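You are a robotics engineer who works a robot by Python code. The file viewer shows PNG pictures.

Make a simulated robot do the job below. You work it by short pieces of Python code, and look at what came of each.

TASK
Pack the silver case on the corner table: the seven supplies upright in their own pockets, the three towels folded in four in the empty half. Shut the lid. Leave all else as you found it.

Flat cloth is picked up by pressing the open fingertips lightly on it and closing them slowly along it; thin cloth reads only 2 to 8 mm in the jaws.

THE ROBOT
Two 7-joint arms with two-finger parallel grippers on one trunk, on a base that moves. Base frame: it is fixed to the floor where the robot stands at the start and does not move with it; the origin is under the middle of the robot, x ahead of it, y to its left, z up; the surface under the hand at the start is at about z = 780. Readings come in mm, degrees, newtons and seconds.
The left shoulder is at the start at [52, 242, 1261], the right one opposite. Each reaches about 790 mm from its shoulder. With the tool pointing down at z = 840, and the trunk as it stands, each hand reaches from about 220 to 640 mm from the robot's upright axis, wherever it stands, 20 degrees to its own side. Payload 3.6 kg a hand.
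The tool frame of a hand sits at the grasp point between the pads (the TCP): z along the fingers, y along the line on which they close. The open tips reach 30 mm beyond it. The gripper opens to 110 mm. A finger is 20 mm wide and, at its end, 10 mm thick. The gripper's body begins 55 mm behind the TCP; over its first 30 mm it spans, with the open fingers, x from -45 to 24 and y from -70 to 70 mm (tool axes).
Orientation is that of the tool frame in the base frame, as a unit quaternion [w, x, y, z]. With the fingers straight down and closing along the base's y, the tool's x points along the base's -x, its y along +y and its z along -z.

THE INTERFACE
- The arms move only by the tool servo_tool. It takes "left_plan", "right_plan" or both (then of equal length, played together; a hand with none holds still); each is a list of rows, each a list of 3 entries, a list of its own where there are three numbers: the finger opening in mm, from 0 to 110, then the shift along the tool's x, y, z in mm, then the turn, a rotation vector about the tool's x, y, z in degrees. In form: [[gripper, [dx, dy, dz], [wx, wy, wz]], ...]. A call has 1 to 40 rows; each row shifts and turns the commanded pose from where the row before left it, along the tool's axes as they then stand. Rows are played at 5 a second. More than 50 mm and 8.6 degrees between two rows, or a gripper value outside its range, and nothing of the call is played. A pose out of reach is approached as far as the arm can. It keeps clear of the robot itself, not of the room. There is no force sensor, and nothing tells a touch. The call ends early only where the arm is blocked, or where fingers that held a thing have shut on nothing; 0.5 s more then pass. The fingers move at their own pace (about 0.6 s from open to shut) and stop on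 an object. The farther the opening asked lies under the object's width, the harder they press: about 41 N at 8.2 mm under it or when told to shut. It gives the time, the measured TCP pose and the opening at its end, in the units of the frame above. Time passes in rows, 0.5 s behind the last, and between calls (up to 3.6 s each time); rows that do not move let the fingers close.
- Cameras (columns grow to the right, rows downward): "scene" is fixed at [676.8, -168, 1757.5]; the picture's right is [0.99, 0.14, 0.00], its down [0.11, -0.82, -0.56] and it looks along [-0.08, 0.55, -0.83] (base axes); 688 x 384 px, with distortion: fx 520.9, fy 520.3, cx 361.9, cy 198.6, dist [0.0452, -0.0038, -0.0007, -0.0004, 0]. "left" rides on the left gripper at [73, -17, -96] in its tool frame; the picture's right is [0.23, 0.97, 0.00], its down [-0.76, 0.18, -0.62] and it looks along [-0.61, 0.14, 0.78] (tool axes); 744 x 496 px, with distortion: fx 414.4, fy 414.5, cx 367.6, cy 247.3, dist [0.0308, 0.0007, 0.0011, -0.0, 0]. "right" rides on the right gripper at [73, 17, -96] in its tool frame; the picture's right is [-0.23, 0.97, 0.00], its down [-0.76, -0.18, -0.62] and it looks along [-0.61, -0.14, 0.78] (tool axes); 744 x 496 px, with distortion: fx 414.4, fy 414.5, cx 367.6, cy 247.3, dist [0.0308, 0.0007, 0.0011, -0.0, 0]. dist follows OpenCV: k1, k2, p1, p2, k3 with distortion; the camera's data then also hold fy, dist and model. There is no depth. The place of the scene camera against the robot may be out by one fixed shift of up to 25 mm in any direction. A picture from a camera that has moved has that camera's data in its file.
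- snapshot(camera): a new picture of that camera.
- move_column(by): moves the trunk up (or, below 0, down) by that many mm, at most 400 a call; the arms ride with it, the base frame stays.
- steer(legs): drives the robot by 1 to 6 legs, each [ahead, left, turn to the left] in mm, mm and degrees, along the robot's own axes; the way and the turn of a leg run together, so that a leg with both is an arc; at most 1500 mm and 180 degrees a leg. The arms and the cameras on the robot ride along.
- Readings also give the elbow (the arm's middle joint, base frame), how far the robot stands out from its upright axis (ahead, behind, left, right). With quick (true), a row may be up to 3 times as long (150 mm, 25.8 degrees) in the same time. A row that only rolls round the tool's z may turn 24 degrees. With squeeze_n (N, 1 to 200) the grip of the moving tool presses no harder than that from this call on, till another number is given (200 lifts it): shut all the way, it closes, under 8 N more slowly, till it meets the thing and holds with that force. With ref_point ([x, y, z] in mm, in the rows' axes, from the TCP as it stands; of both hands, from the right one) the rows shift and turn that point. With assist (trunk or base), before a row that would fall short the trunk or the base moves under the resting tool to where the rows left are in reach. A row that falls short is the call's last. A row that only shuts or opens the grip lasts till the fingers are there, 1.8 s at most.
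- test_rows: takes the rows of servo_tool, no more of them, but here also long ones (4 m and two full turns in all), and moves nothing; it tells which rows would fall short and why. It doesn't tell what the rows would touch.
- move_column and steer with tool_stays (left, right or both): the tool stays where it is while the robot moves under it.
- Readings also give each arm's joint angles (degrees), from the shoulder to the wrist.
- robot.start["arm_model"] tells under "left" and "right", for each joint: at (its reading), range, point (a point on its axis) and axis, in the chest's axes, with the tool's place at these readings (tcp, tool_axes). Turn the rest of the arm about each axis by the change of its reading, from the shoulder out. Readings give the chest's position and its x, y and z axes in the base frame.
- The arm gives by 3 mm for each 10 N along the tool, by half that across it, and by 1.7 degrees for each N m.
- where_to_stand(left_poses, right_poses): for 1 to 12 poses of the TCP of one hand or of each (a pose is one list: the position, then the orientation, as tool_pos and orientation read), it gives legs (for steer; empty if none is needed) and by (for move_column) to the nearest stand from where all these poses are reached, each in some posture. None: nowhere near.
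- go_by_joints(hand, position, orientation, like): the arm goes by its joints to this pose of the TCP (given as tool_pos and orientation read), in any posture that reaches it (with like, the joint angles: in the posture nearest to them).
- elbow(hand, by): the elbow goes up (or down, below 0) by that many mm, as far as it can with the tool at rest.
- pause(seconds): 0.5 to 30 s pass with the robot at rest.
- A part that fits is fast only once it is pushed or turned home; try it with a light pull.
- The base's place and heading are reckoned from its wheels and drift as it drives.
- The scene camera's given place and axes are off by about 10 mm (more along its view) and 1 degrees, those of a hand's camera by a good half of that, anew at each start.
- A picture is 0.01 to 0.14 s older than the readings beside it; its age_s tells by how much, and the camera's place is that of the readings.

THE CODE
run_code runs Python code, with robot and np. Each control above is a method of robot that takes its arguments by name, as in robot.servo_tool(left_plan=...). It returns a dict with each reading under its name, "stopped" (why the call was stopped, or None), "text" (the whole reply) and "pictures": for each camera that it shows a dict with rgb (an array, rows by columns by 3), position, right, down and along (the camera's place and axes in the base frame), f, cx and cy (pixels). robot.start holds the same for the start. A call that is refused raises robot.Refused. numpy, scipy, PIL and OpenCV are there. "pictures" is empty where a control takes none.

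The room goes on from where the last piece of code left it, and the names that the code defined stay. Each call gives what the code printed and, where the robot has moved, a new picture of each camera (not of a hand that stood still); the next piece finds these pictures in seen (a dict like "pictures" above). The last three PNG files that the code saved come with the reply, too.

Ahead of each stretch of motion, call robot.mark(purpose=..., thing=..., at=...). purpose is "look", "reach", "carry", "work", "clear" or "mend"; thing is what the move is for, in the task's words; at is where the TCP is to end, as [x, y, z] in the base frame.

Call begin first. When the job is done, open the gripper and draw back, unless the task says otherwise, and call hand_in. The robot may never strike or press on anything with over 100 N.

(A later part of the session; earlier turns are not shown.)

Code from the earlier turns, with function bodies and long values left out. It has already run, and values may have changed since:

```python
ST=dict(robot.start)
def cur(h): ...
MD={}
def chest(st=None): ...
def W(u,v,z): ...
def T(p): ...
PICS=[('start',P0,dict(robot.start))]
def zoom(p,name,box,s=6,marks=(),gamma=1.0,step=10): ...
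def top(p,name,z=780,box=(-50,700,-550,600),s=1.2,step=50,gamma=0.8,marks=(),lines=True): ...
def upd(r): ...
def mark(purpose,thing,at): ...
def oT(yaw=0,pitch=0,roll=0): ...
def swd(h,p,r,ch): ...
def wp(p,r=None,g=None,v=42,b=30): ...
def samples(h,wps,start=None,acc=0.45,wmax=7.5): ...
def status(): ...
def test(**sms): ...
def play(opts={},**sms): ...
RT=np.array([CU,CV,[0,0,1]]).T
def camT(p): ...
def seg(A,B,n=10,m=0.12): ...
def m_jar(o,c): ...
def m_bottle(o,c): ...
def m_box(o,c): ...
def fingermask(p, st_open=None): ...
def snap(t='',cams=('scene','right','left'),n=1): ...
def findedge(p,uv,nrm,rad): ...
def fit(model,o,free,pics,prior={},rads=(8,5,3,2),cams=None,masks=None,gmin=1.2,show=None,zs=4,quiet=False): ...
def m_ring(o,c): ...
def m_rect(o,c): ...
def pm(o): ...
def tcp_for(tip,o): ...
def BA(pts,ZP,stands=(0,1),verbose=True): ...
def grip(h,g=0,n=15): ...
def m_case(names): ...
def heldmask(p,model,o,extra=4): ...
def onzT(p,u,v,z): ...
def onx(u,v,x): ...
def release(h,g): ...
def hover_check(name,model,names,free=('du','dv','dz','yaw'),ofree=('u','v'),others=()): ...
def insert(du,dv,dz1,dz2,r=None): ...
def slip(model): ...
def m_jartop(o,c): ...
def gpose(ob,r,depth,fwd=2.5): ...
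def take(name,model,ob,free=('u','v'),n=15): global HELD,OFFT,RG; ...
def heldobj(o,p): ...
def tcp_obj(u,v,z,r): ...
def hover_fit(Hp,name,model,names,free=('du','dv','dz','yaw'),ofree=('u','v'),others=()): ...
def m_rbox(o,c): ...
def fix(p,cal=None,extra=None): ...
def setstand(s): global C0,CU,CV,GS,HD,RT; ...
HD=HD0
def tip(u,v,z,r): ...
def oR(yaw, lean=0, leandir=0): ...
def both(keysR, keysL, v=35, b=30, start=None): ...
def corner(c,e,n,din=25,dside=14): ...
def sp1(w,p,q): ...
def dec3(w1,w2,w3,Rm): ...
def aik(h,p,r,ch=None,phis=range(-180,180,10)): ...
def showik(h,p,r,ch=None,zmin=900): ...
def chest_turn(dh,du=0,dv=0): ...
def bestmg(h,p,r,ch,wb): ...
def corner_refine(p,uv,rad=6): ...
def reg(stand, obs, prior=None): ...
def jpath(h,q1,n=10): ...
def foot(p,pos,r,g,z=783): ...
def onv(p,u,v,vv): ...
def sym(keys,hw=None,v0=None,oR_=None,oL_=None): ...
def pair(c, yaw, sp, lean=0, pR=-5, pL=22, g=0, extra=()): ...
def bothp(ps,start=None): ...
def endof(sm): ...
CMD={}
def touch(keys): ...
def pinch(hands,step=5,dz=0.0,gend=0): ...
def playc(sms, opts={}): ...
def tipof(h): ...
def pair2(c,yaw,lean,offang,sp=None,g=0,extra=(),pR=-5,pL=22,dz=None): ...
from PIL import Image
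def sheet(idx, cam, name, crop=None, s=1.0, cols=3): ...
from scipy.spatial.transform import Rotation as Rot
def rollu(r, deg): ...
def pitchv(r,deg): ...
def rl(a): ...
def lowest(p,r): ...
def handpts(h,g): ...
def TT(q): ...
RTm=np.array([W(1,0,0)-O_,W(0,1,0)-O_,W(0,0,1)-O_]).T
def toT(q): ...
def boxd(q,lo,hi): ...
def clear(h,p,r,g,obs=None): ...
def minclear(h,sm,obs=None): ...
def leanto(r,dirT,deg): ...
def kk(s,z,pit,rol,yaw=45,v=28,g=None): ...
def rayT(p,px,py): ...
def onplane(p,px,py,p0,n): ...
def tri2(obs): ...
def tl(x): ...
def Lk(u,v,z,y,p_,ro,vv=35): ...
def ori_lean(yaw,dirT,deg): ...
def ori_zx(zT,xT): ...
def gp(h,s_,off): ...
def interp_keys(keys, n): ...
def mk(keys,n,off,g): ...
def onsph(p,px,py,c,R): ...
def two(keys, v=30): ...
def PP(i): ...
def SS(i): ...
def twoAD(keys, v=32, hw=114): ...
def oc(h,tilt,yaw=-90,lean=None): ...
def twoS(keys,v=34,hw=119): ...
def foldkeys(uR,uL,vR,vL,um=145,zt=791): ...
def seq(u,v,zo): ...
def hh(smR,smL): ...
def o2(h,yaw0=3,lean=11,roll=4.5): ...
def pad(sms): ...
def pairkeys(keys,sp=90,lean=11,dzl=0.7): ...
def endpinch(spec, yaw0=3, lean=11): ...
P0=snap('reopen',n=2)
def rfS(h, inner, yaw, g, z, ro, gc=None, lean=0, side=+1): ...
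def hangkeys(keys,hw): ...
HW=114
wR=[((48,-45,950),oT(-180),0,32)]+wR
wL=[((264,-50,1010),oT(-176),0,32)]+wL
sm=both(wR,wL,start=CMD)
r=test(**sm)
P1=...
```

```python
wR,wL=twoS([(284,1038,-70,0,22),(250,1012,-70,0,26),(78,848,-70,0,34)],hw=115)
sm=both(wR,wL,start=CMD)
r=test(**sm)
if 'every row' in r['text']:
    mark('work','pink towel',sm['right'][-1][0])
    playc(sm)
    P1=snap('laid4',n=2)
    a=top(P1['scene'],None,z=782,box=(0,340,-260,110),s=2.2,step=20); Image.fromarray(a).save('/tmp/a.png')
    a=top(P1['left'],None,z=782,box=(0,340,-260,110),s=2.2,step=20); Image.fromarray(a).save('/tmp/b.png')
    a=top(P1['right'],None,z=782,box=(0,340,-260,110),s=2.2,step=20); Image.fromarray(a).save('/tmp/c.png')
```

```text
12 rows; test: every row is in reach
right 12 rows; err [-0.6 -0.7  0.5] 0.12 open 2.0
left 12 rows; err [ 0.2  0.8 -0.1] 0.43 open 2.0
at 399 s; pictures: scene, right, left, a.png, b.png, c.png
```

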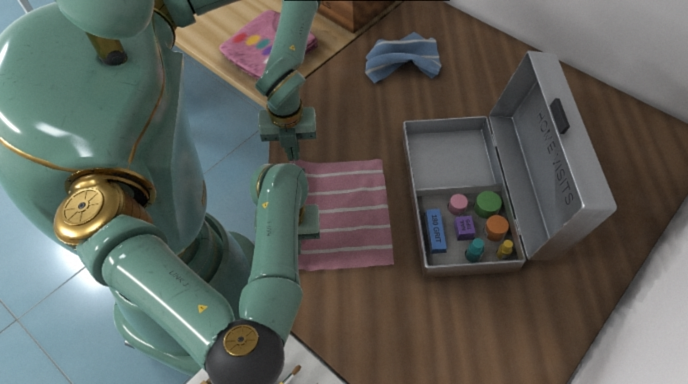

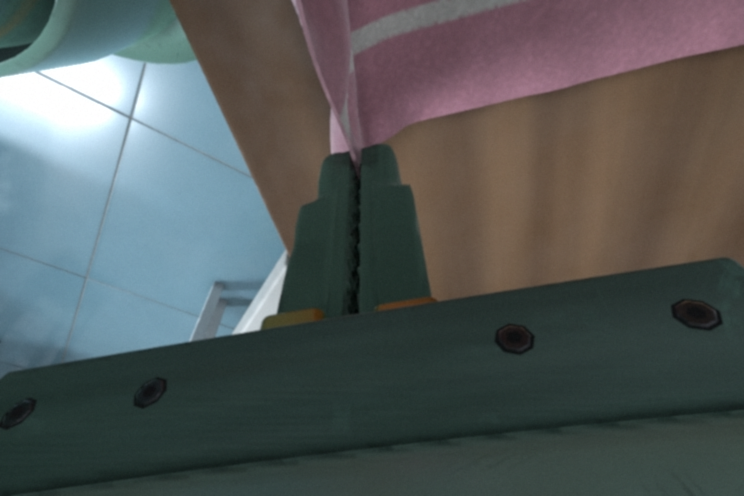

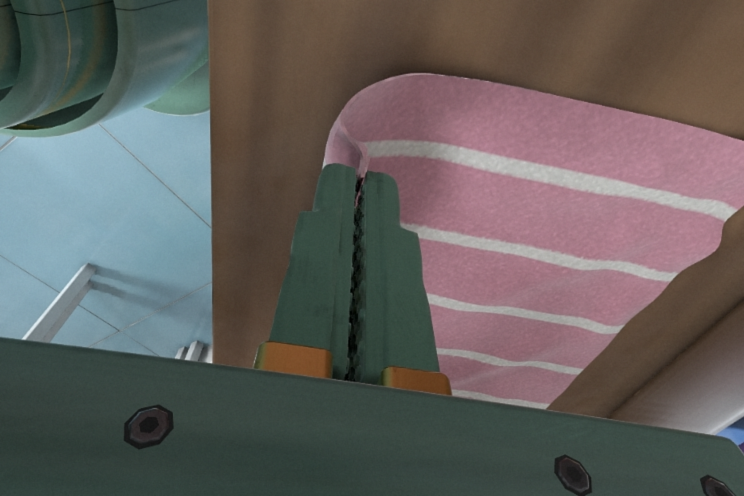

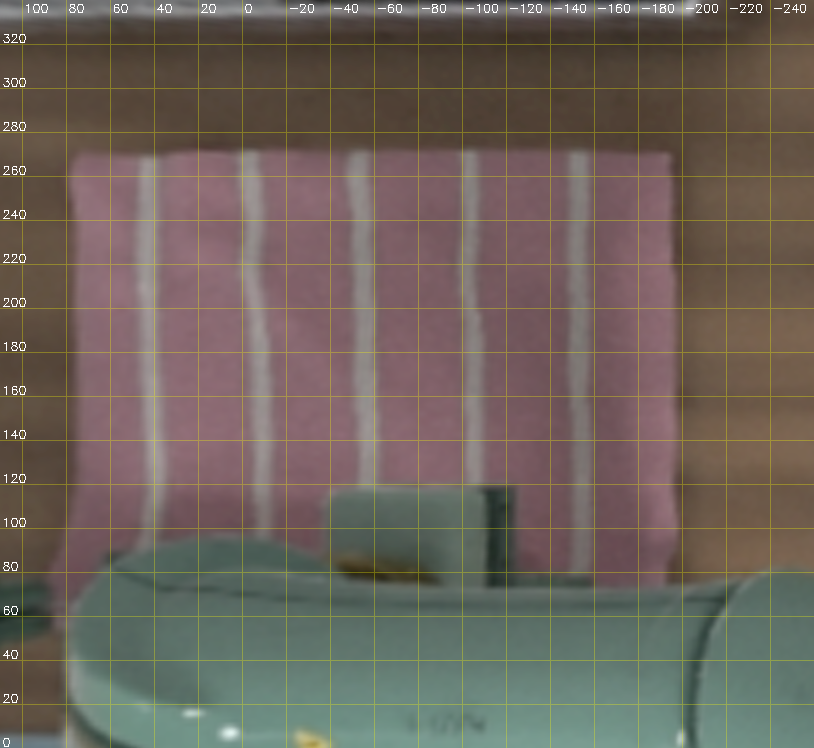

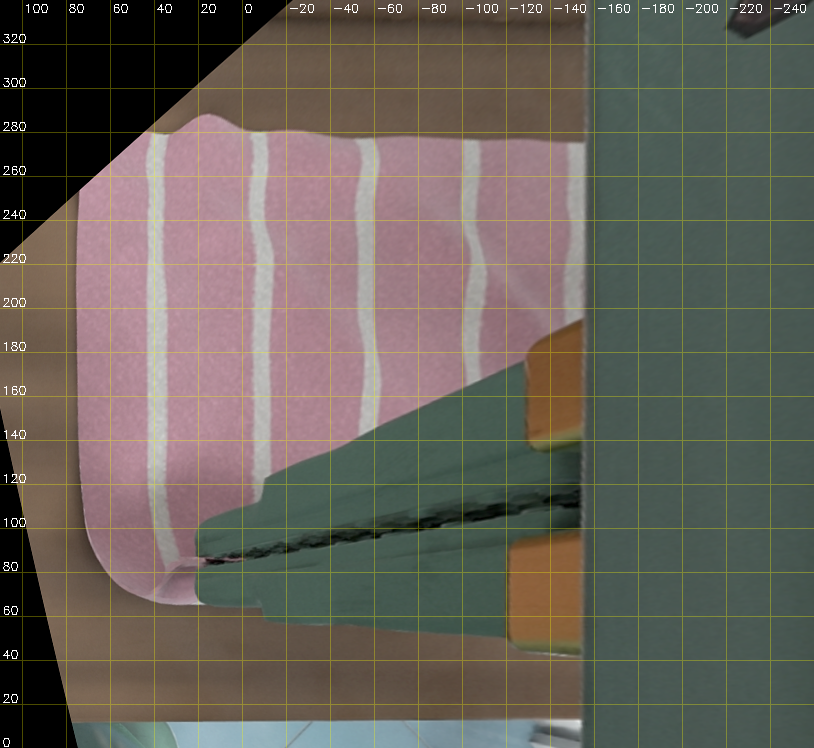

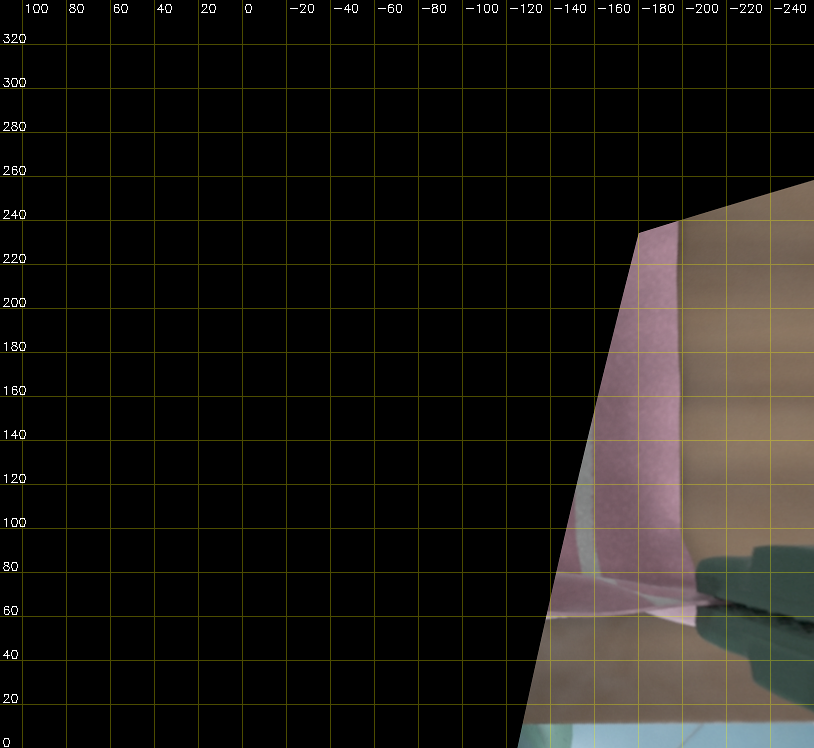

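```python
r0=oT(-90,0,0); r1=leanto(r0,[1,0,0],6)
wR=[((150,-181,872),r0,0,32),((238,-180,824),r0,0,28),((257,-180,793),r1,0,12)]
wL=[((150,51,872.7),r0,0,32),((238,53,824.7),r0,0,28),((257,53,793.7),r1,0,12)]
sm=both(wR,wL,start=CMD)
r=test(**sm); print(minclear('right',sm['right']),minclear('left',sm['left']))
if 'every row' in r['text']:
    mark('work','pink towel',sm['right'][-1][0])
    playc(sm)
    P1=snap('fold1_b',n=2)
    a=top(P1['scene'],None,z=783,box=(100,340,-260,110),s=2.2,step=20); Image.fromarray(a).save('/tmp/a.png')
    a=top(P1['left'],None,z=783,box=(180,330,-20,120),s=4,step=10); Image.fromarray(a).save('/tmp/b.png')
    a=top(P1['right'],None,z=783,box=(180,330,-240,-100),s=4,step=10); Image.fromarray(a).save('/tmp/c.png')
```

```text
11 rows; test: every row is in reach
{'front': (41, 10), 'left': (235, 10), 'back': (189, 10), 'div': (89, 10), 'sup': (40, 10), 'tall': (72, 10), 'lid': (196, 10), 'table': (10, 10)} {'front': (42, 10), 'left': (77, 10), 'back': (189, 10), 'div': (69, 10), 'sup': (71, 10), 'tall': (187, 10), 'lid': (196, 10), 'table': (11, 10)}
right 11 rows; err [-0.3 -1.2  0.4] 0.41 open 2.0
left 11 rows; err [ 0.2 -0.6  0.5] 0.32 open 2.0
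at 401 s; pictures: scene, right, left, a.png, b.png, c.png
```

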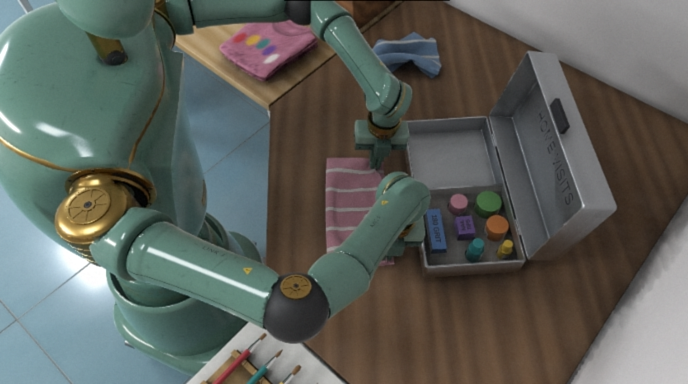

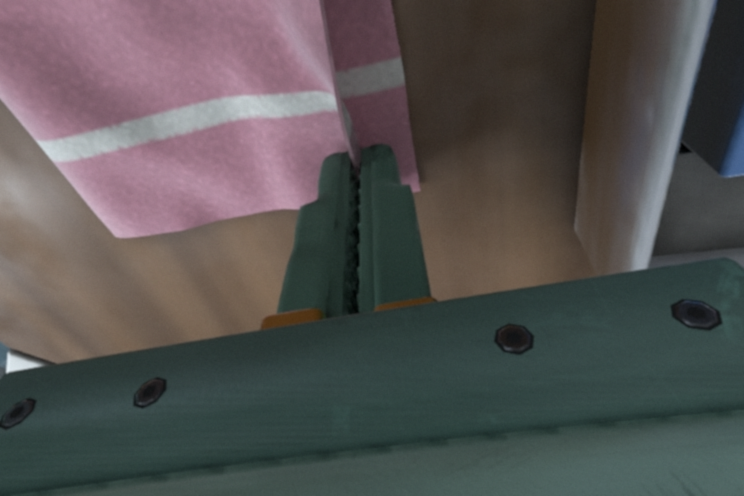

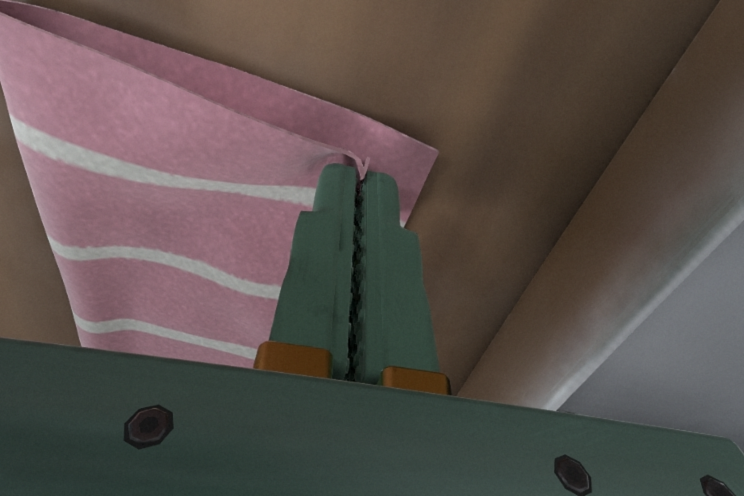

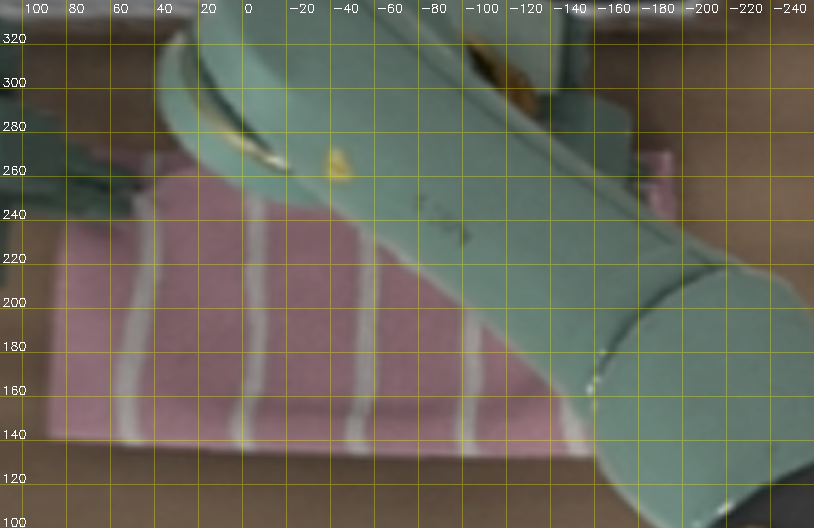

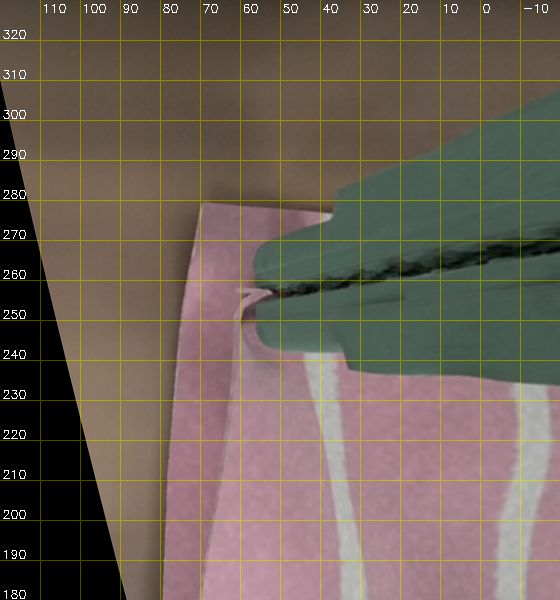

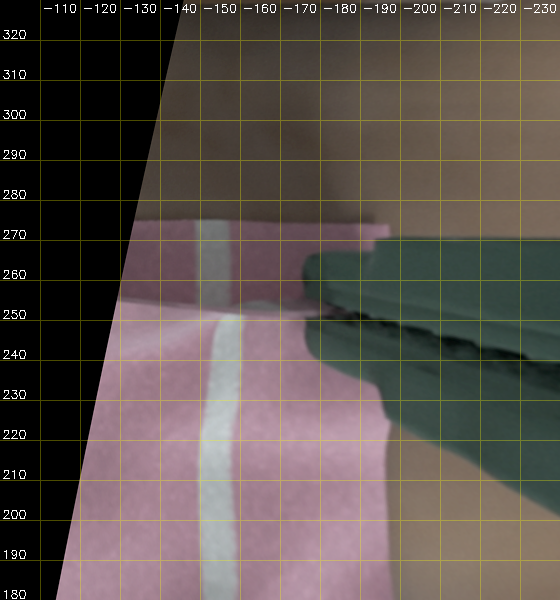

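```python
def rf2(h,inner,g,z,ro,yaw0=0,lean=11,out=-1,gc=None):
    # pinch pose for the near/far pair; out=-1: outer finger on the -v side
    e=-out*np.array([-np.sin(np.radians(yaw0)),np.cos(np.radians(yaw0))])
    r=leanto(oT(yaw0-180 if h=='right' else yaw0,lean,0),[-e[0],-e[1],0],ro); c=np.array(inner)-e*g/2
    return ((c[0],c[1],z),r,float(g if gc is None else gc))
def SK(k): return (tip(*k[0],k[1]),k[1],k[2])
rel=both([((258,-180,789.5),r1,0,8,0),((268,-180,792),r1,26,6,0)],[((259,53,790.5),r1,0,8,0),((269,53,793),r1,26,6,0)],start=CMD)
st={h:rel[h][-1] for h in rel}
kR=rf2('right',(256,-175),29,815,4.5); kL=rf2('left',(158,-175),29,816,4.5)
sR=samples('right',[wp(tip(266,-180,835,r0),r0,29,v=20,b=15),wp(tip(262,-186,838,oT(-170,9,0)),oT(-170,9,0),29,v=30,b=10),wp(tip(*kR[0],kR[1]),kR[1],29,v=15)],start=st['right'])
sL=samples('left',[wp(tip(266,53,835,r0),r0,29,v=20,b=20),wp(tip(165,-40,848,oT(-30,8,0)),oT(-30,8,0),29,v=35,b=40),wp(tip(150,-160,838,oT(0,11,0)),oT(0,11,0),29,v=35,b=20),wp(tip(*kL[0],kL[1]),kL[1],29,v=15)],start=st['left'])
sm=pad({'right':rel['right']+sR,'left':rel['left']+sL})
print(len(rel['right']),len(sR),len(sL)); r=test(**sm); print(hh(sm['right'],sm['left'])); print(minclear('right',sm['right']),minclear('left',sm['left']))
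```

```text
3 17 19
22 rows; test: left hand would fall short: row 22 (row 22: joint 2 at its end (1 is at the shoulder); short by 8.0 mm and 1.0 degrees; no clear posture reaches the last pose from here; it does with the base -71.0 mm ahead and -71.0 to the left; it does with the tool turned by [-14.0, -3.0, -3.0] degrees about the base axes; with assist the robot looks for a place from which the rows are in reach)
[90, 90, 90, 90, 90, 86, 81, 78, 82, 78, 69, 67, 60, 46, 36, 31, 32, 42, 49, 48, 45, 42]
{'front': (23, 2), 'left': (234, 0), 'back': (164, 19), 'div': (86, 0), 'sup': (28, 2), 'tall': (61, 2), 'lid': (167, 15), 'table': (7, 0)} {'front': (22, 2), 'left': (75, 0), 'back': (177, 2), 'div': (66, 0), 'sup': (69, 0), 'tall': (183, 2), 'lid': (184, 2), 'table': (8, 0)}
at 401 s; pictures: scene
```

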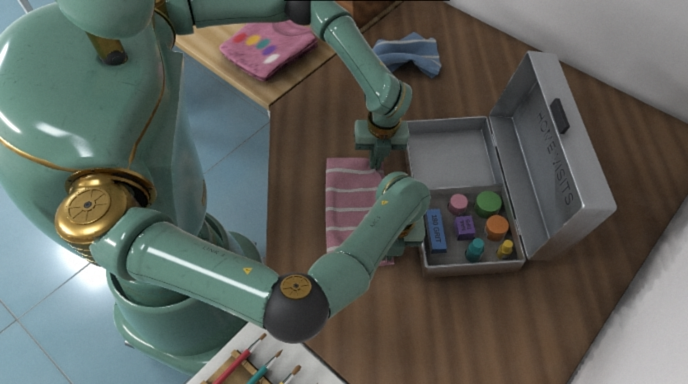

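```python
print(MD['left']['rng'].T, np.abs(RTm-RT).max(), MD['left']['ds'][[0,-1]])
def marg(h,k,ch,zmin=880):
    p,r=tip(*k[0],k[1]),k[1]
    a=[x for x in aik(h,p,r,ch,phis=range(-20,181,5)) if x[3][2]>zmin and x[1][1]<90 and x[1][5]*(1 if h=='right' else -1)>0]
    if not a: return (int(swd(h,p,r,ch)),None)
    b=max(a,key=lambda x:x[2]); return (int(swd(h,p,r,ch)),round(b[2],1))
CH=chest()
def shifted(du_,dv_,dyaw=0):
    c,Rc=CH; b=W(-284,-6,0); Rz=Rot.from_euler('z',dyaw,degrees=True).as_matrix()
    return (b+Rz@(c-b)+RT@[du_,dv_,0],Rz@Rc)
for s in [(0,0,0),(0,-20,0),(0,-30,0),(0,-40,0),(20,-25,0),(30,-25,0),(0,0,-3),(0,0,-5),(0,-60,4)]:
    ch=shifted(*s)
    print(s,[marg('left',rf2('left',(158,-175),g,783,ro),ch) for g,ro in((29,4.5),(8,8))],[marg('right',rf2('right',(254,52),g,784,ro,out=1,lean=ln),ch) for g,ro,ln in((29,10,11),(10,14,11),(29,10,5),(10,14,5))])
```

```text
[[ -66.  -23. -147.    2. -164. -164. -172.]
 [ 170.  147.  147.  144.  164.  164.  172.]] 2.3397950243975174e-14 [602.9 242. ]
(0, 0, 0) [(542, None), (544, None)] [(593, np.float64(3.2)), (597, np.float64(0.6)), (575, np.float64(8.8)), (579, np.float64(7.1))]
(0, -20, 0) [(526, np.float64(1.6)), (528, np.float64(1.0))] [(605, None), (609, None), (588, np.float64(2.8)), (592, np.float64(0.6))]
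(0, -30, 0) [(518, np.float64(3.7)), (520, np.float64(3.1))] [(612, None), (615, None), (594, None), (598, None)]
(0, -40, 0) [(510, np.float64(5.7)), (512, np.float64(5.2))] [(618, None), (622, None), (601, None), (605, None)]
(20, -25, 0) [(510, np.float64(2.9)), (513, np.float64(2.4))] [(593, np.float64(0.1)), (597, None), (576, np.float64(5.3)), (580, np.float64(3.6))]
(30, -25, 0) [(505, np.float64(3.0)), (507, np.float64(2.4))] [(586, np.float64(2.9)), (590, np.float64(0.9)), (569, np.float64(6.8)), (573, np.float64(5.3))]
(0, 0, -3) [(531, np.float64(1.5)), (533, np.float64(1.0))] [(607, None), (610, None), (589, np.float64(1.3)), (593, None)]
(0, 0, -5) [(523, np.float64(4.4)), (525, np.float64(3.9))] [(616, None), (619, None), (598, None), (601, None)]
(0, -60, 4) [(510, np.float64(4.3)), (512, np.float64(3.8))] [(613, None), (617, None), (596, None), (601, None)]
at 401 s; pictures: none, as the robot has not moved
```

```python
p=PICS[0][1]['scene'] if 'scene' in PICS[0][1] else None
zoom(P0['scene'],'/tmp/a.png',(60,150,340,384),s=3.5,gamma=0.7)
pl=[x for x in PICS if x[0]=='laid4'][0][1]
Image.fromarray(np.hstack([pl['right']['rgb'][:,:400],pl['left']['rgb'][:,:400]])).resize((1280,794)).save('/tmp/b.png')
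print(robot.start.get('stands out'))
print(sorted(set(tuple(s.get('stands out',[])) for _,_,s in PICS))[:10])
for nm,p,px in (('legR',pl['right'],(217,285)),('legL',pl['left'],(90,267)),('legL2',pl['left'],(192,345))): print(nm,onzT(p,*px,0))
for px in ((150,362),(180,370),(113,335),(263,305),(255,262)): print(px,[onzT(P0['scene'],*px,z) for z in (0,150,300)])
```

```text
[420.0, 270.0, 610.0, 320.0]
[(380.0, 330.0, 550.0, 600.0), (390.0, 330.0, 550.0, 600.0), (390.0, 330.0, 550.0, 620.0), (400.0, 330.0, 550.0, 500.0), (400.0, 330.0, 550.0, 620.0), (410.0, 330.0, 550.0, 490.0), (410.0, 330.0, 550.0, 500.0), (420.0, 270.0, 610.0, 320.0), (420.0, 320.0, 470.0, 470.0), (420.0, 320.0, 610.0, 320.0)]
legR [-584.  -921.9    0. ]
legL [-565.9 -886.7   -0. ]
legL2 [ -278.4 -1203.1     0. ]
(150, 362) [array([-488. , -126.8,    0. ]), array([-432.1, -171.6,  150. ]), array([-376.3, -216.4,  300. ])]
(180, 370) [array([-387.1, -160.6,    0. ]), array([-339.8, -202.5,  150. ]), array([-292.6, -244.4,  300. ])]
(113, 335) [array([-625.1,  -25.7,    0. ]), array([-557.6,  -79.1,  150. ]), array([-490.1, -132.5,  300. ])]
(263, 305) [array([-124.7,   44. ,    0. ]), array([-99.8, -15.3, 150. ]), array([-74.9, -74.7, 300. ])]
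(255, 262) [array([-159.8,  214. ,    0. ]), array([-131.9,  140.2,  150. ]), array([-104. ,   66.4,  300. ])]
at 401 s; pictures: a.png, b.png
```

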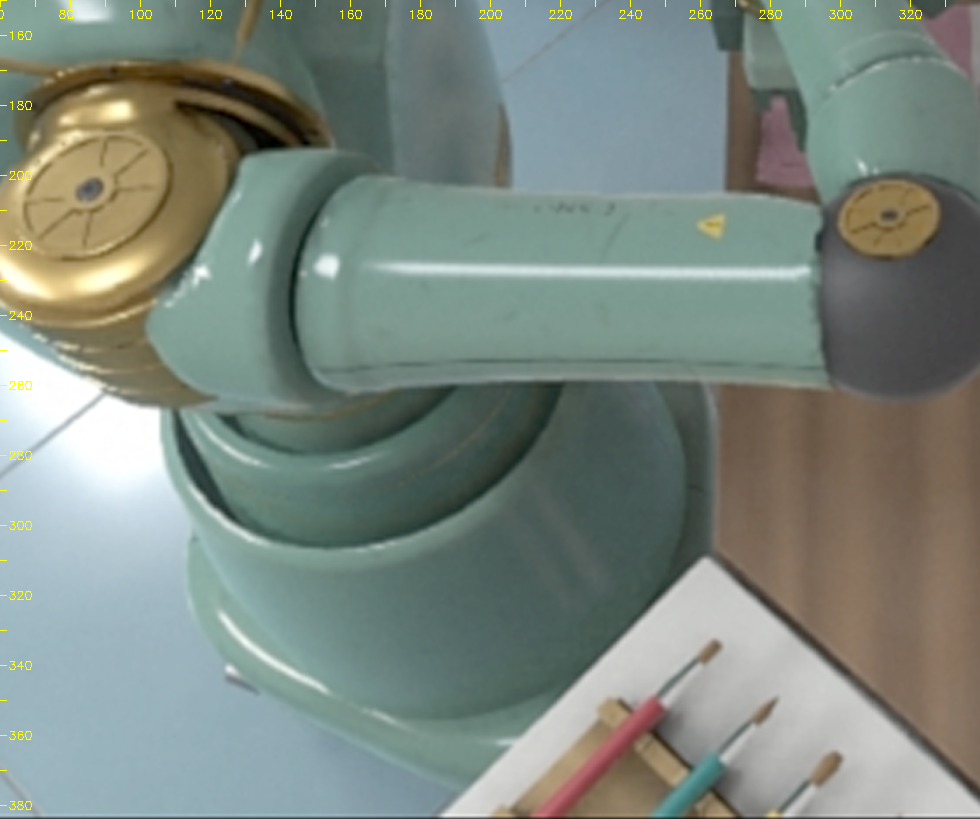

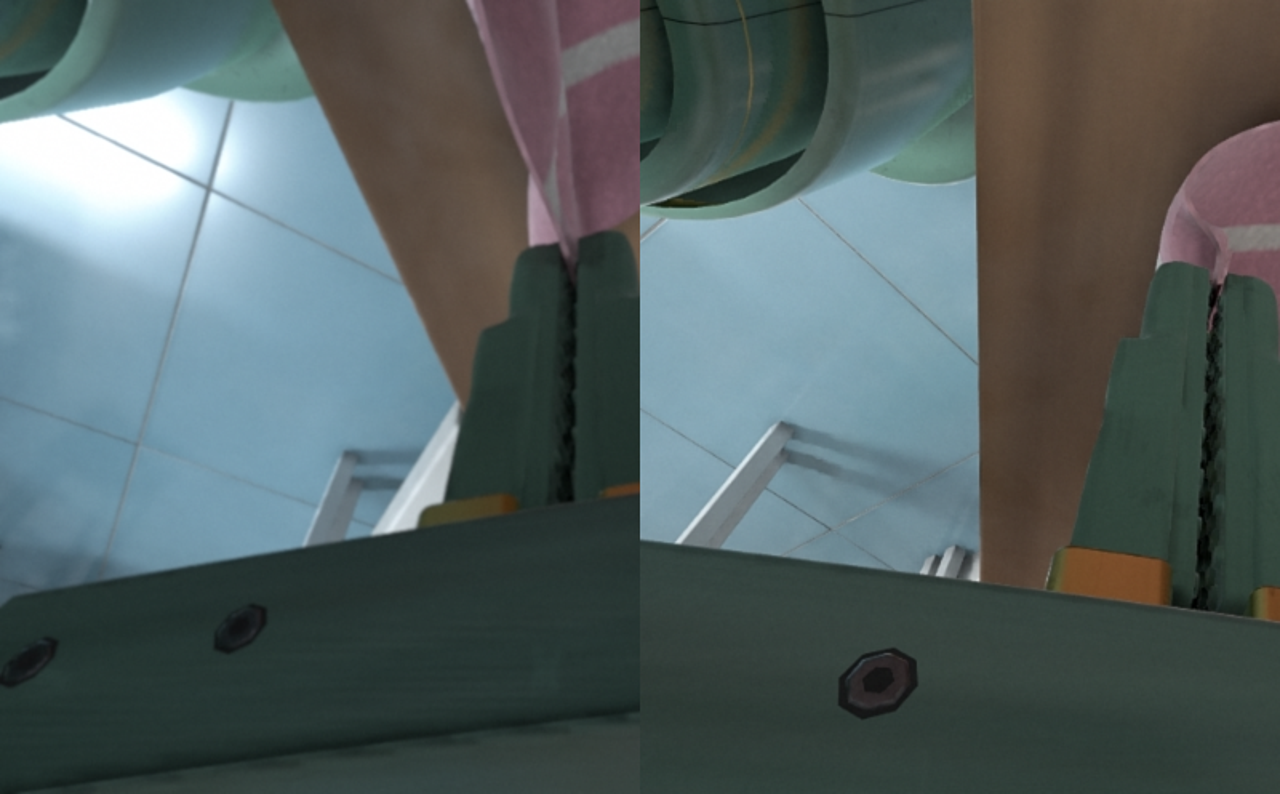

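```python
seen_=set()
for t,_,s in PICS:
    c,Rc=chest(s); k=round(c[2]/8)
    if k in seen_: continue
    seen_.add(k); print(t,np.round(c),np.round(np.degrees(np.arcsin(-Rc[2,0])),1),{k:v for k,v in s.items() if k.startswith('base') or 'heading' in k or 'place' in k})
print([k for k in ST])
def pose7(k): 
    p=tip(*k[0],k[1]); q=k[1].as_quat(); return [float(round(a,2)) for a in p]+[float(q[3]),float(q[0]),float(q[1]),float(q[2])]
r=robot.where_to_stand(left_poses=[pose7(rf2('left',(158,-175),29,783,4.5)),pose7(rf2('left',(158,-175),8,783,8)),pose7(rf2('left',(158,52),10,784,14,out=1))],right_poses=[pose7(rf2('right',(254,-175),29,783,4.5,lean=8)),pose7(rf2('right',(254,52),10,784,14,out=1,lean=8))])
print(r['text'])
```

```text
start [  32.    0. 1263.] 5.1 {'robot x, y, heading': [1.3, 2.3, -0.0]}
col [ 190.  376. 1092.] 14.2 {'robot x, y, heading': [105.5, 358.9, 11.0]}
turn [ 184.  393. 1092.] 14.2 {'robot x, y, heading': [103.0, 359.9, 22.6]}
after_orange [ 164.  384. 1151.] 10.5 {'robot x, y, heading': [103.0, 359.9, 22.5]}
['stopped', 'text', 'time_s', 'left_tool_pos', 'left_orientation', 'left_opening', 'left_joint angles', 'left_elbow', 'right_tool_pos', 'right_orientation', 'right_opening', 'right_joint angles', 'right_elbow', 'trunk travel left (down, up)', 'robot x, y, heading', 'stands out', 'chest position', 'chest axes', 'pictures', 'arm_model', "right joints allow a turn about the tool's z of", 'right hand out of reach, approached as far as the arm can', "left joints allow a turn about the tool's z of"]
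legs: [[0.0, 225.0, 0.0], [0.0, 0.0, -30.0]]
by: -200.0
at 401 s; pictures: scene
```

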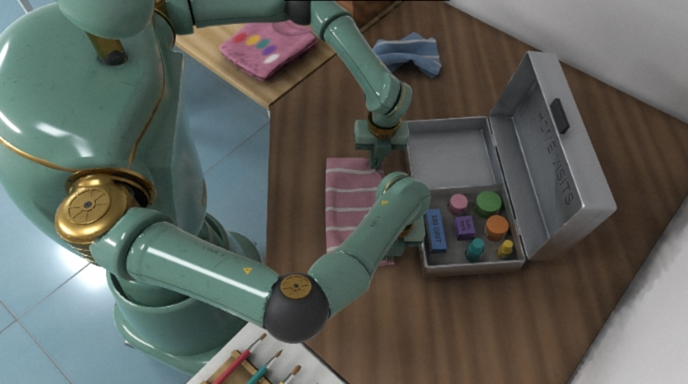

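```python
def shifted(du_,dv_,dyaw=0,col=0):
    c,Rc=CH; b=W(-284,-6,0); Rz=Rot.from_euler('z',dyaw,degrees=True).as_matrix()
    c=c+Rc@[0,0,0]+RT@[-col*0.36,0,col]; Rc=Rot.from_rotvec(np.radians(-col*3.7/59)*Rc[:,1]).as_matrix()@Rc
    return (b+Rz@(c-b)+RT@[du_,dv_,0],Rz@Rc)
print(ST['trunk travel left (down, up)'])
for s in [(0,0,0,-50),(0,0,0,-90),(0,-20,0,-50),(0,-30,0,-50),(0,-30,0,-80),(0,-25,0,0)]:
    ch=shifted(*s)
    print(s,[marg('left',rf2('left',(158,-175),g,783,ro,lean=13),ch) for g,ro in((29,4.5),(8,8))],[marg('right',rf2('right',(253,52),g,784,ro,out=1,lean=ln),ch) for g,ro,ln in((29,10,8),(10,14,8),(29,10,5),(10,14,5))])
```

```text
[-210.0, 554.0]
(0, 0, 0, -50) [(522, None), (524, None)] [(564, np.float64(11.1)), (567, np.float64(9.8)), (555, np.float64(12.5)), (559, np.float64(11.2))]
(0, 0, 0, -90) [(512, None), (514, None)] [(551, np.float64(13.1)), (555, np.float64(11.9)), (543, np.float64(14.2)), (546, np.float64(13.0))]
(0, -20, 0, -50) [(505, np.float64(1.9)), (507, np.float64(1.4))] [(577, np.float64(6.0)), (580, np.float64(4.4)), (568, np.float64(7.7)), (572, np.float64(6.2))]
(0, -30, 0, -50) [(497, np.float64(3.9)), (499, np.float64(3.4))] [(583, np.float64(3.0)), (587, np.float64(1.2)), (575, np.float64(5.0)), (578, np.float64(3.4))]
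(0, -30, 0, -80) [(489, np.float64(3.7)), (491, np.float64(3.2))] [(574, np.float64(5.3)), (577, np.float64(3.7)), (565, np.float64(6.8)), (569, np.float64(5.4))]
(0, -25, 0, 0) [(518, np.float64(2.8)), (520, np.float64(2.3))] [(599, None), (603, None), (590, np.float64(1.3)), (594, None)]
at 401 s; pictures: none, as the robot has not moved
```

```python
kR=rf2('right',(256,-175+32),29,818,4.5,lean=8); kL=rf2('left',(158,-175+32),29,819,4.5,lean=12)
sR=samples('right',[wp(tip(266,-178,835,r0),r0,29,v=20,b=15),wp(tip(262,-165,836,oT(-170,7,0)),oT(-170,7,0),29,v=30,b=10),wp(tip(*kR[0],kR[1]),kR[1],29,v=15)],start=st['right'])
sL=samples('left',[wp(tip(266,53,835,r0),r0,29,v=20,b=20),wp(tip(170,-10,848,oT(-35,8,0)),oT(-35,8,0),29,v=35,b=40),wp(tip(150,-125,836,oT(0,12,0)),oT(0,12,0),29,v=35,b=20),wp(tip(*kL[0],kL[1]),kL[1],29,v=15)],start=st['left'])
sm=pad({'right':rel['right']+sR,'left':rel['left']+sL})
r=test(**sm); print(hh(sm['right'],sm['left'])); print(minclear('right',sm['right']),minclear('left',sm['left']))
print(ST['robot x, y, heading'],HD)
if 'every row' in r['text'] and min(hh(sm['right'],sm['left']))>18:
    mark('reach','pink towel',tip(256,-190,818,kR[1]))
    playc(sm)
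    r=upd(robot.steer(legs=[[-1,-32,0]])); print(r['text'][:300]); status()
    P1=snap('pre_end2',n=2)
    a=top(P1['scene'],None,z=783,box=(100,340,-260,110),s=2.2,step=20); Image.fromarray(a).save('/tmp/a.png')
    a=top(P1['left'],None,z=784,box=(110,300,-240,-80),s=4,step=10); Image.fromarray(a).save('/tmp/b.png')
    a=top(P1['right'],None,z=784,box=(110,300,-240,-80),s=4,step=10); Image.fromarray(a).save('/tmp/c.png')
```

```text
22 rows; test: every row is in reach
[90, 90, 90, 90, 88, 83, 80, 79, 85, 82, 74, 72, 64, 48, 36, 29, 32, 40, 45, 45, 42, 39]
{'front': (23, 2), 'left': (234, 0), 'back': (172, 18), 'div': (86, 0), 'sup': (28, 2), 'tall': (61, 2), 'lid': (170, 15), 'table': (7, 0)} {'front': (22, 2), 'left': (75, 0), 'back': (177, 2), 'div': (66, 0), 'sup': (69, 0), 'tall': (183, 2), 'lid': (184, 2), 'table': (8, 0)}
[103.4, 359.0, 13.2] 11.156166594228685
right 22 rows; err [-0.4 -0.6  0.3] 0.29 open 29.2
left 22 rows; err [-1.   0.7  0.8] 0.47 open 28.9
time_s: 407.8
left_tool_pos: [566.2, 266.6, 849.1]
left_orientation: [0.101, -0.092, 0.99, 0.046]
left_opening: 28.9
left_joint angles: [113.3, -21.9, -109.7, 76.5, 118.5, -89.0, 121.8]
left_elbow: [459.1, 510.9, 1127.0]
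right_tool_pos: [673.1, 286.5, 848.0]
right_orientation: [-0.033, 0.992, 0.1, -
right [ 260.2 -192.5  848. ] yaw/pitch/roll [-180.     7.7   -4.6] open 29.2 q [ 101.   36.  -96.   90. -114.  100.   24.] elb [ 104. -429. 1075.]
left [ 151.5 -191.3  849.1] yaw/pitch/roll [-0.1 12.1  4.2] open 28.9 q [ 113.  -22. -110.   76.  118.  -89.  122.] elb [  94.   69. 1127.]
chest [-198.2  -40.7 1096.2] t 407.8
at 408 s; pictures: scene, right, left, a.png, b.png, c.png
```

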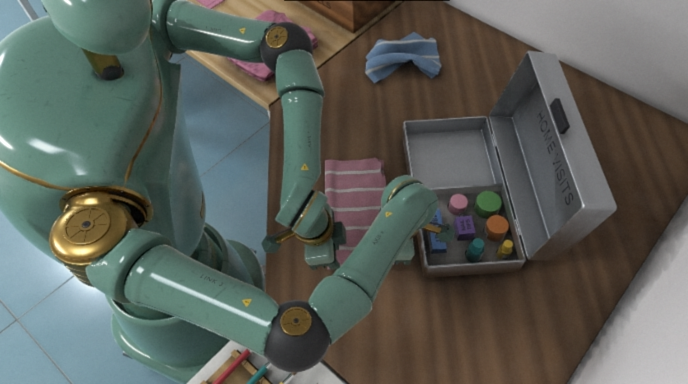

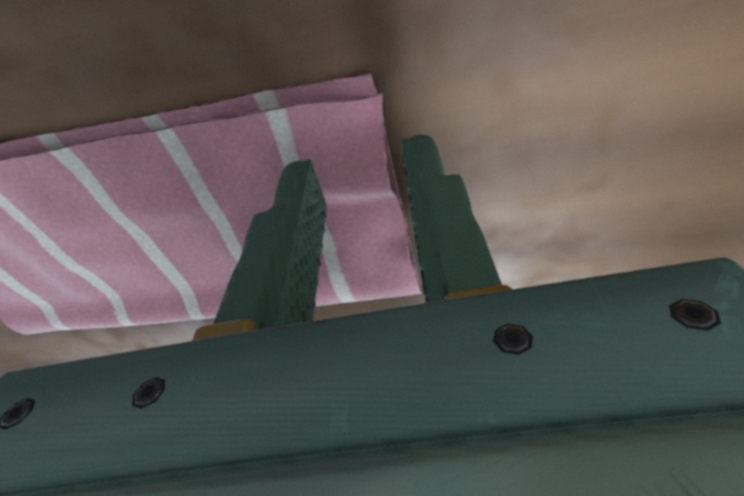

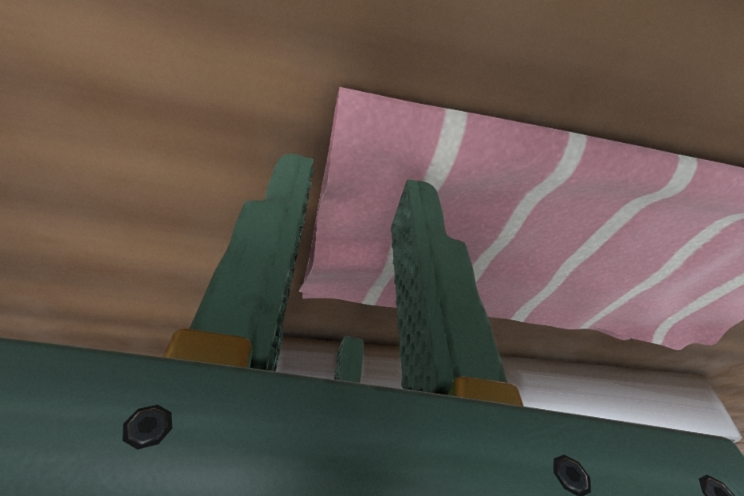

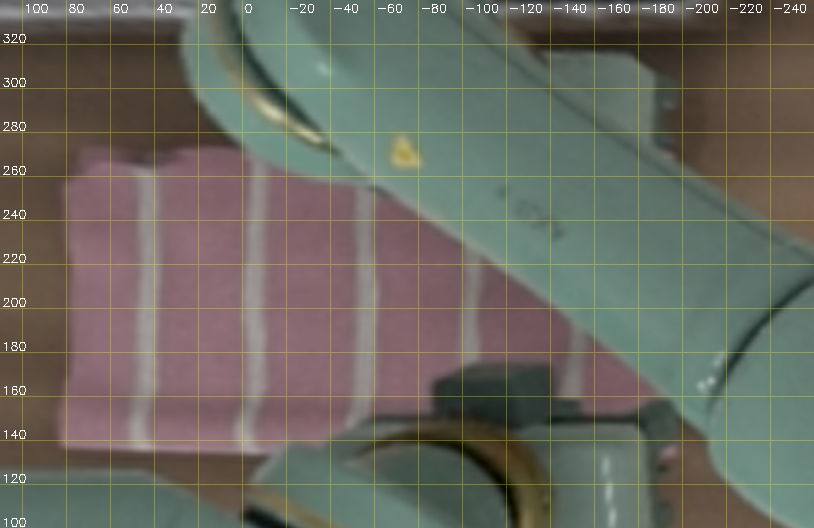

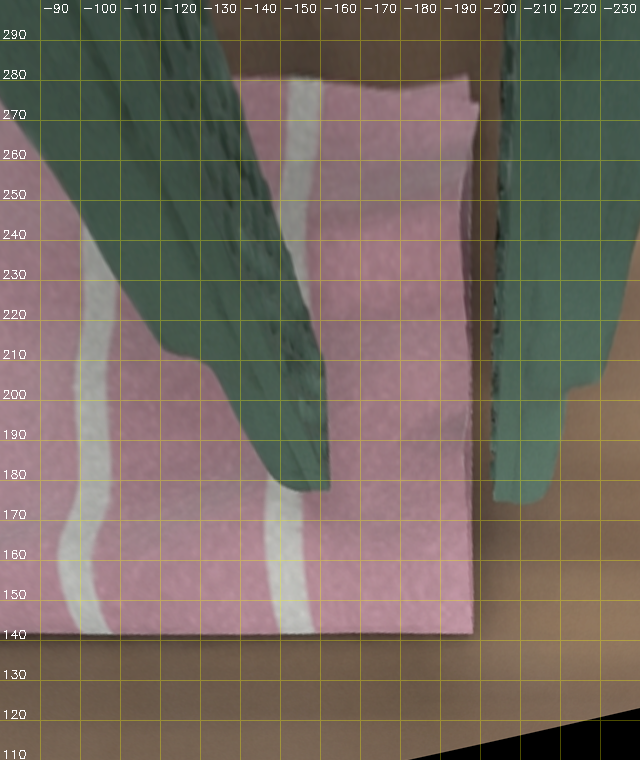

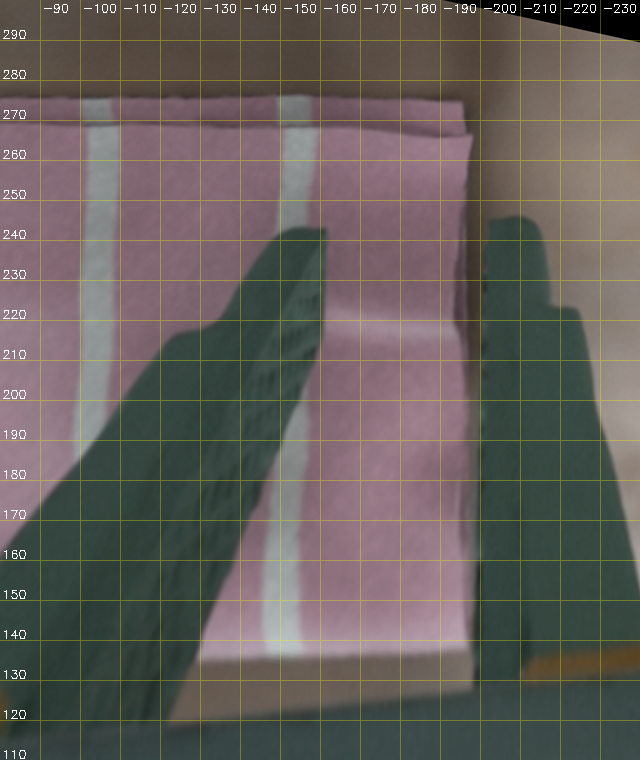

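```python
def edgepinch(spec,th=2.9,romax=8,out=-1,yaw0=0,down=True):
    # spec: h -> (inner(u,v), g0, zcmd, lean)
    dn={};cl={}
    for h,(inner,g0,zc,ln) in spec.items():
        f=lambda g,z,ro,gc=None: SK(rf2(h,inner,g,z,ro,yaw0,ln,out,gc))
        ro0=min(romax,np.degrees(th/(g0+5)))
        dn[h]=[f(g0,z,ro0) for z in (zc+24,zc+12,zc+5,zc+1.5,zc)]
        gs=list(np.linspace(g0,8,7)[1:])
        cl[h]=[f(g,zc,min(romax,np.degrees(th/(g+5)))) for g in gs]+[f(5,zc+.5,romax-1,0),f(5,zc+.5,romax-2,0)]
    return dn,cl
def tips(): print({h:(np.round(T(cur(h)[0]+cur(h)[1].apply([0,0,30])),1).tolist(),ST[h+'_opening']) for h in('right','left')})
spec={'right':((252,-175),29,781.4,8),'left':((161,-175),29,783.2,12)}
dn,cl=edgepinch(spec)
r=test(**{h:dn[h]+cl[h] for h in dn}); print(hh(dn['right']+cl['right'],dn['left']+cl['left']))
if 'every row' in r['text']:
    play(**dn)
    for h in dn: CMD[h]=dn[h][-1]
    tips()
    P1=snap('touch_end2',cams=('right','left'))
    a=zoom(P1['right'],None,(240,60,480,260),s=2.5,gamma=0.8); b=zoom(P1['left'],None,(240,60,480,260),s=2.5,gamma=0.8); Image.fromarray(np.hstack([a,b])).save('/tmp/a.png')
```

```text
13 rows; test: every row is in reach
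[32, 32, 32, 32, 32, 32, 32, 32, 32, 32, 32, 32, 32]
right 5 rows; err [0.2 0.3 2.4] 0.19 open 29.2
left 5 rows; err [0.  0.1 3.1] 0.41 open 28.5
{'right': ([252.3, -189.3, 783.8], 29.2), 'left': ([161.1, -189.6, 786.3], 28.5)}
at 409 s; pictures: scene, right, left, a.png
```

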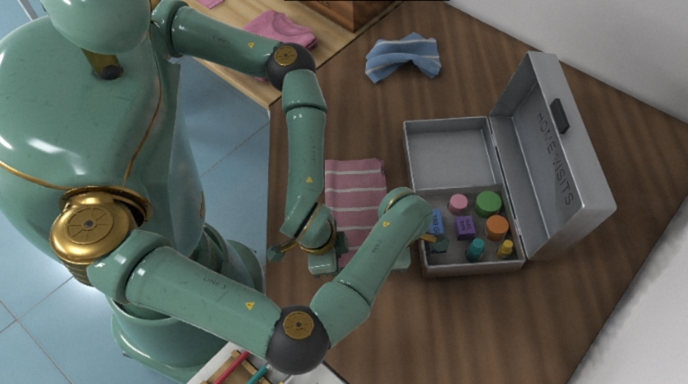

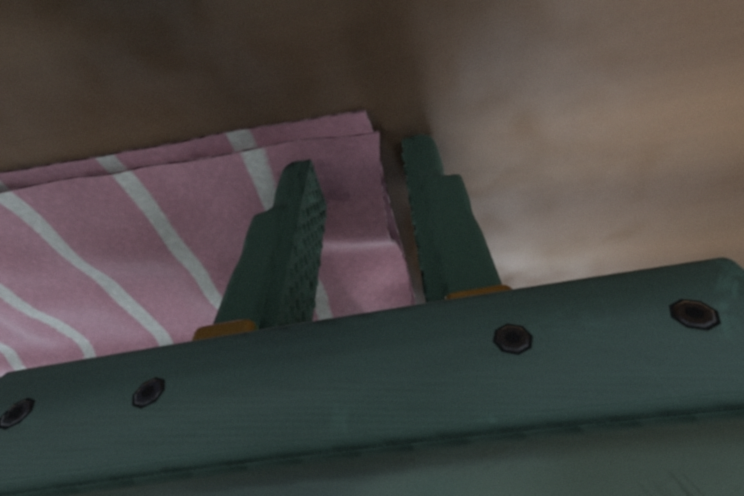

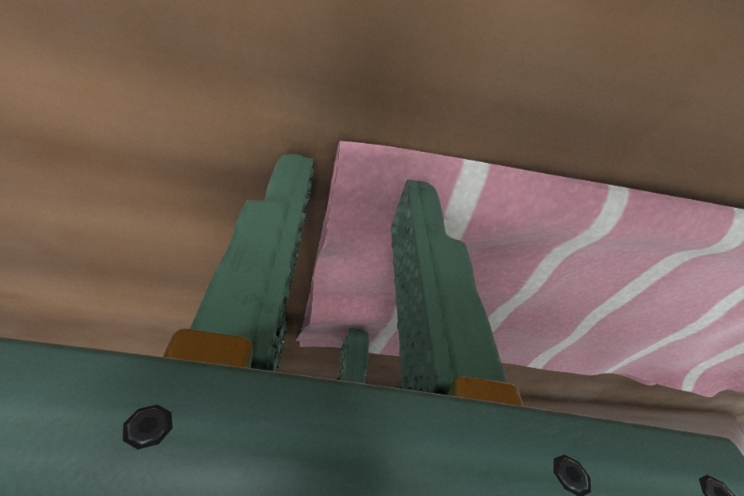

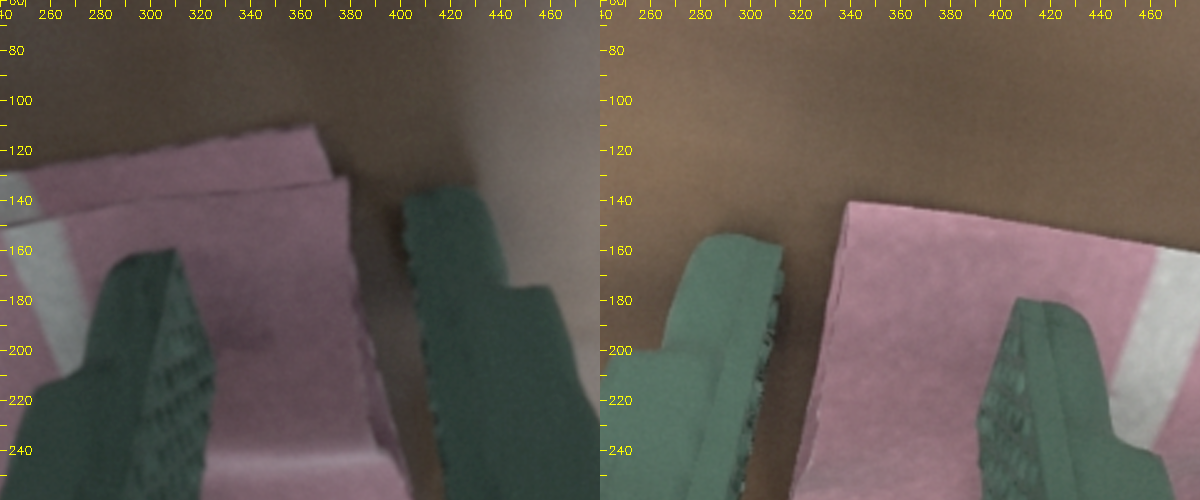

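```python
mark('work','pink towel',tip(252,-77,892,oT(-180,8,0)))
playc(cl); tips()
def pair0(keys,uR=252,uL=161,lnR=8,lnL=12,dzl=1.5):
    # keys: (v,z,roll toward +v, speed)
    wR=[];wL=[]
    for v,z,ro,sp in keys:
        wR.append(((uR,v,z),leanto(oT(-180,lnR,0),[0,1,0],ro),0,sp)); wL.append(((uL,v,z+dzl),leanto(oT(0,lnL,0),[0,1,0],ro),0,sp))
    return wR,wL
if min(ST['right_opening'],ST['left_opening'])>2.1:
    sm=both(*pair0([(-174,800,-6,14),(-155,842,-6,26),(-116,880,-4,28),(-77,892,0,26)]),start=CMD)
    r=test(**sm)
    if 'every row' in r['text']:
        playc(sm); tips()
        P1=snap('flap_up',n=1)
        a=top(P1['scene'],None,z=783,box=(100,340,-260,110),s=2.2,step=20); Image.fromarray(a).save('/tmp/a.png')
```

```text
right 8 rows; err [-0.3  1.1  3.2] 0.28 open 2.0
left 8 rows; err [-0.1 -0.4  2.9] 0.25 open 8.6
{'right': ([251.8, -176.3, 785.1], 2.0), 'left': ([160.8, -177.8, 786.6], 8.6)}
at 411 s; pictures: scene, right, left
```

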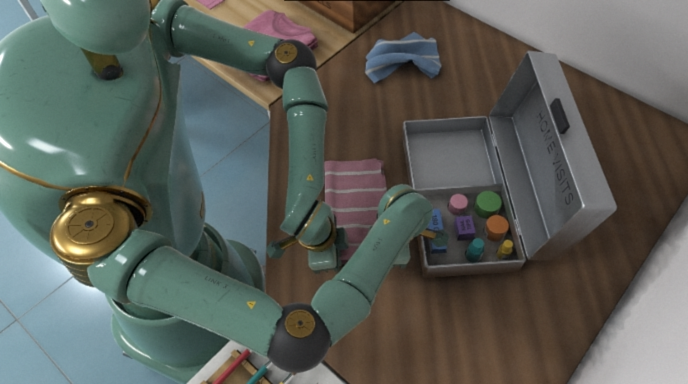

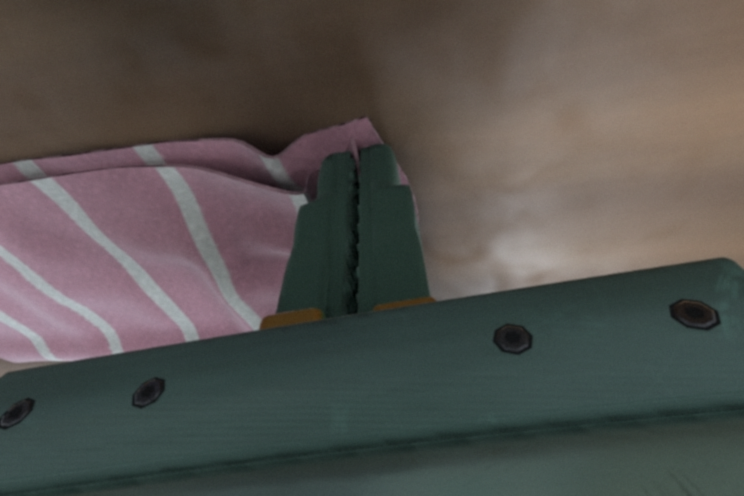

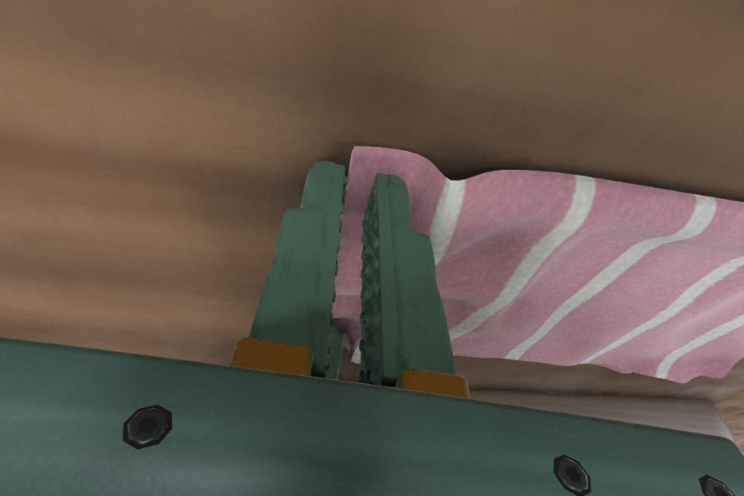

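```python
P1=snap('pinch_fail',n=3)
print(robot.snapshot(camera='left').keys())
zoom(P1['right'],'/tmp/a.png',(200,80,460,260),s=4,gamma=0.8); zoom(P1['left'],'/tmp/b.png',(280,120,540,380),s=3.5,gamma=0.8)
a=top(P1['left'],None,z=784,box=(110,300,-220,100),s=3,step=20); Image.fromarray(a).save('/tmp/c.png')
for i in (124,125):
    s=PICS[i][2]; print(PICS[i][0],[(np.round(T(np.array(s[h+'_tool_pos'])+Rot.from_quat(np.roll(s[h+'_orientation'],-1)).apply([0,0,30])),1),s[h+'_opening']) for h in('right','left')])
```

```text
dict_keys(['stopped', 'text', 'taken', 'pictures'])
touch_end [(array([267.3, -83.5, 784.5]), 33.1), (array([182.5, -92.2, 786.3]), 31.6)]
pinch_end [(array([265.6, -69.6, 784.8]), 2.3), (array([180.6, -79.3, 788.4]), 5.1)]
at 411 s; pictures: a.png, b.png, c.png
```

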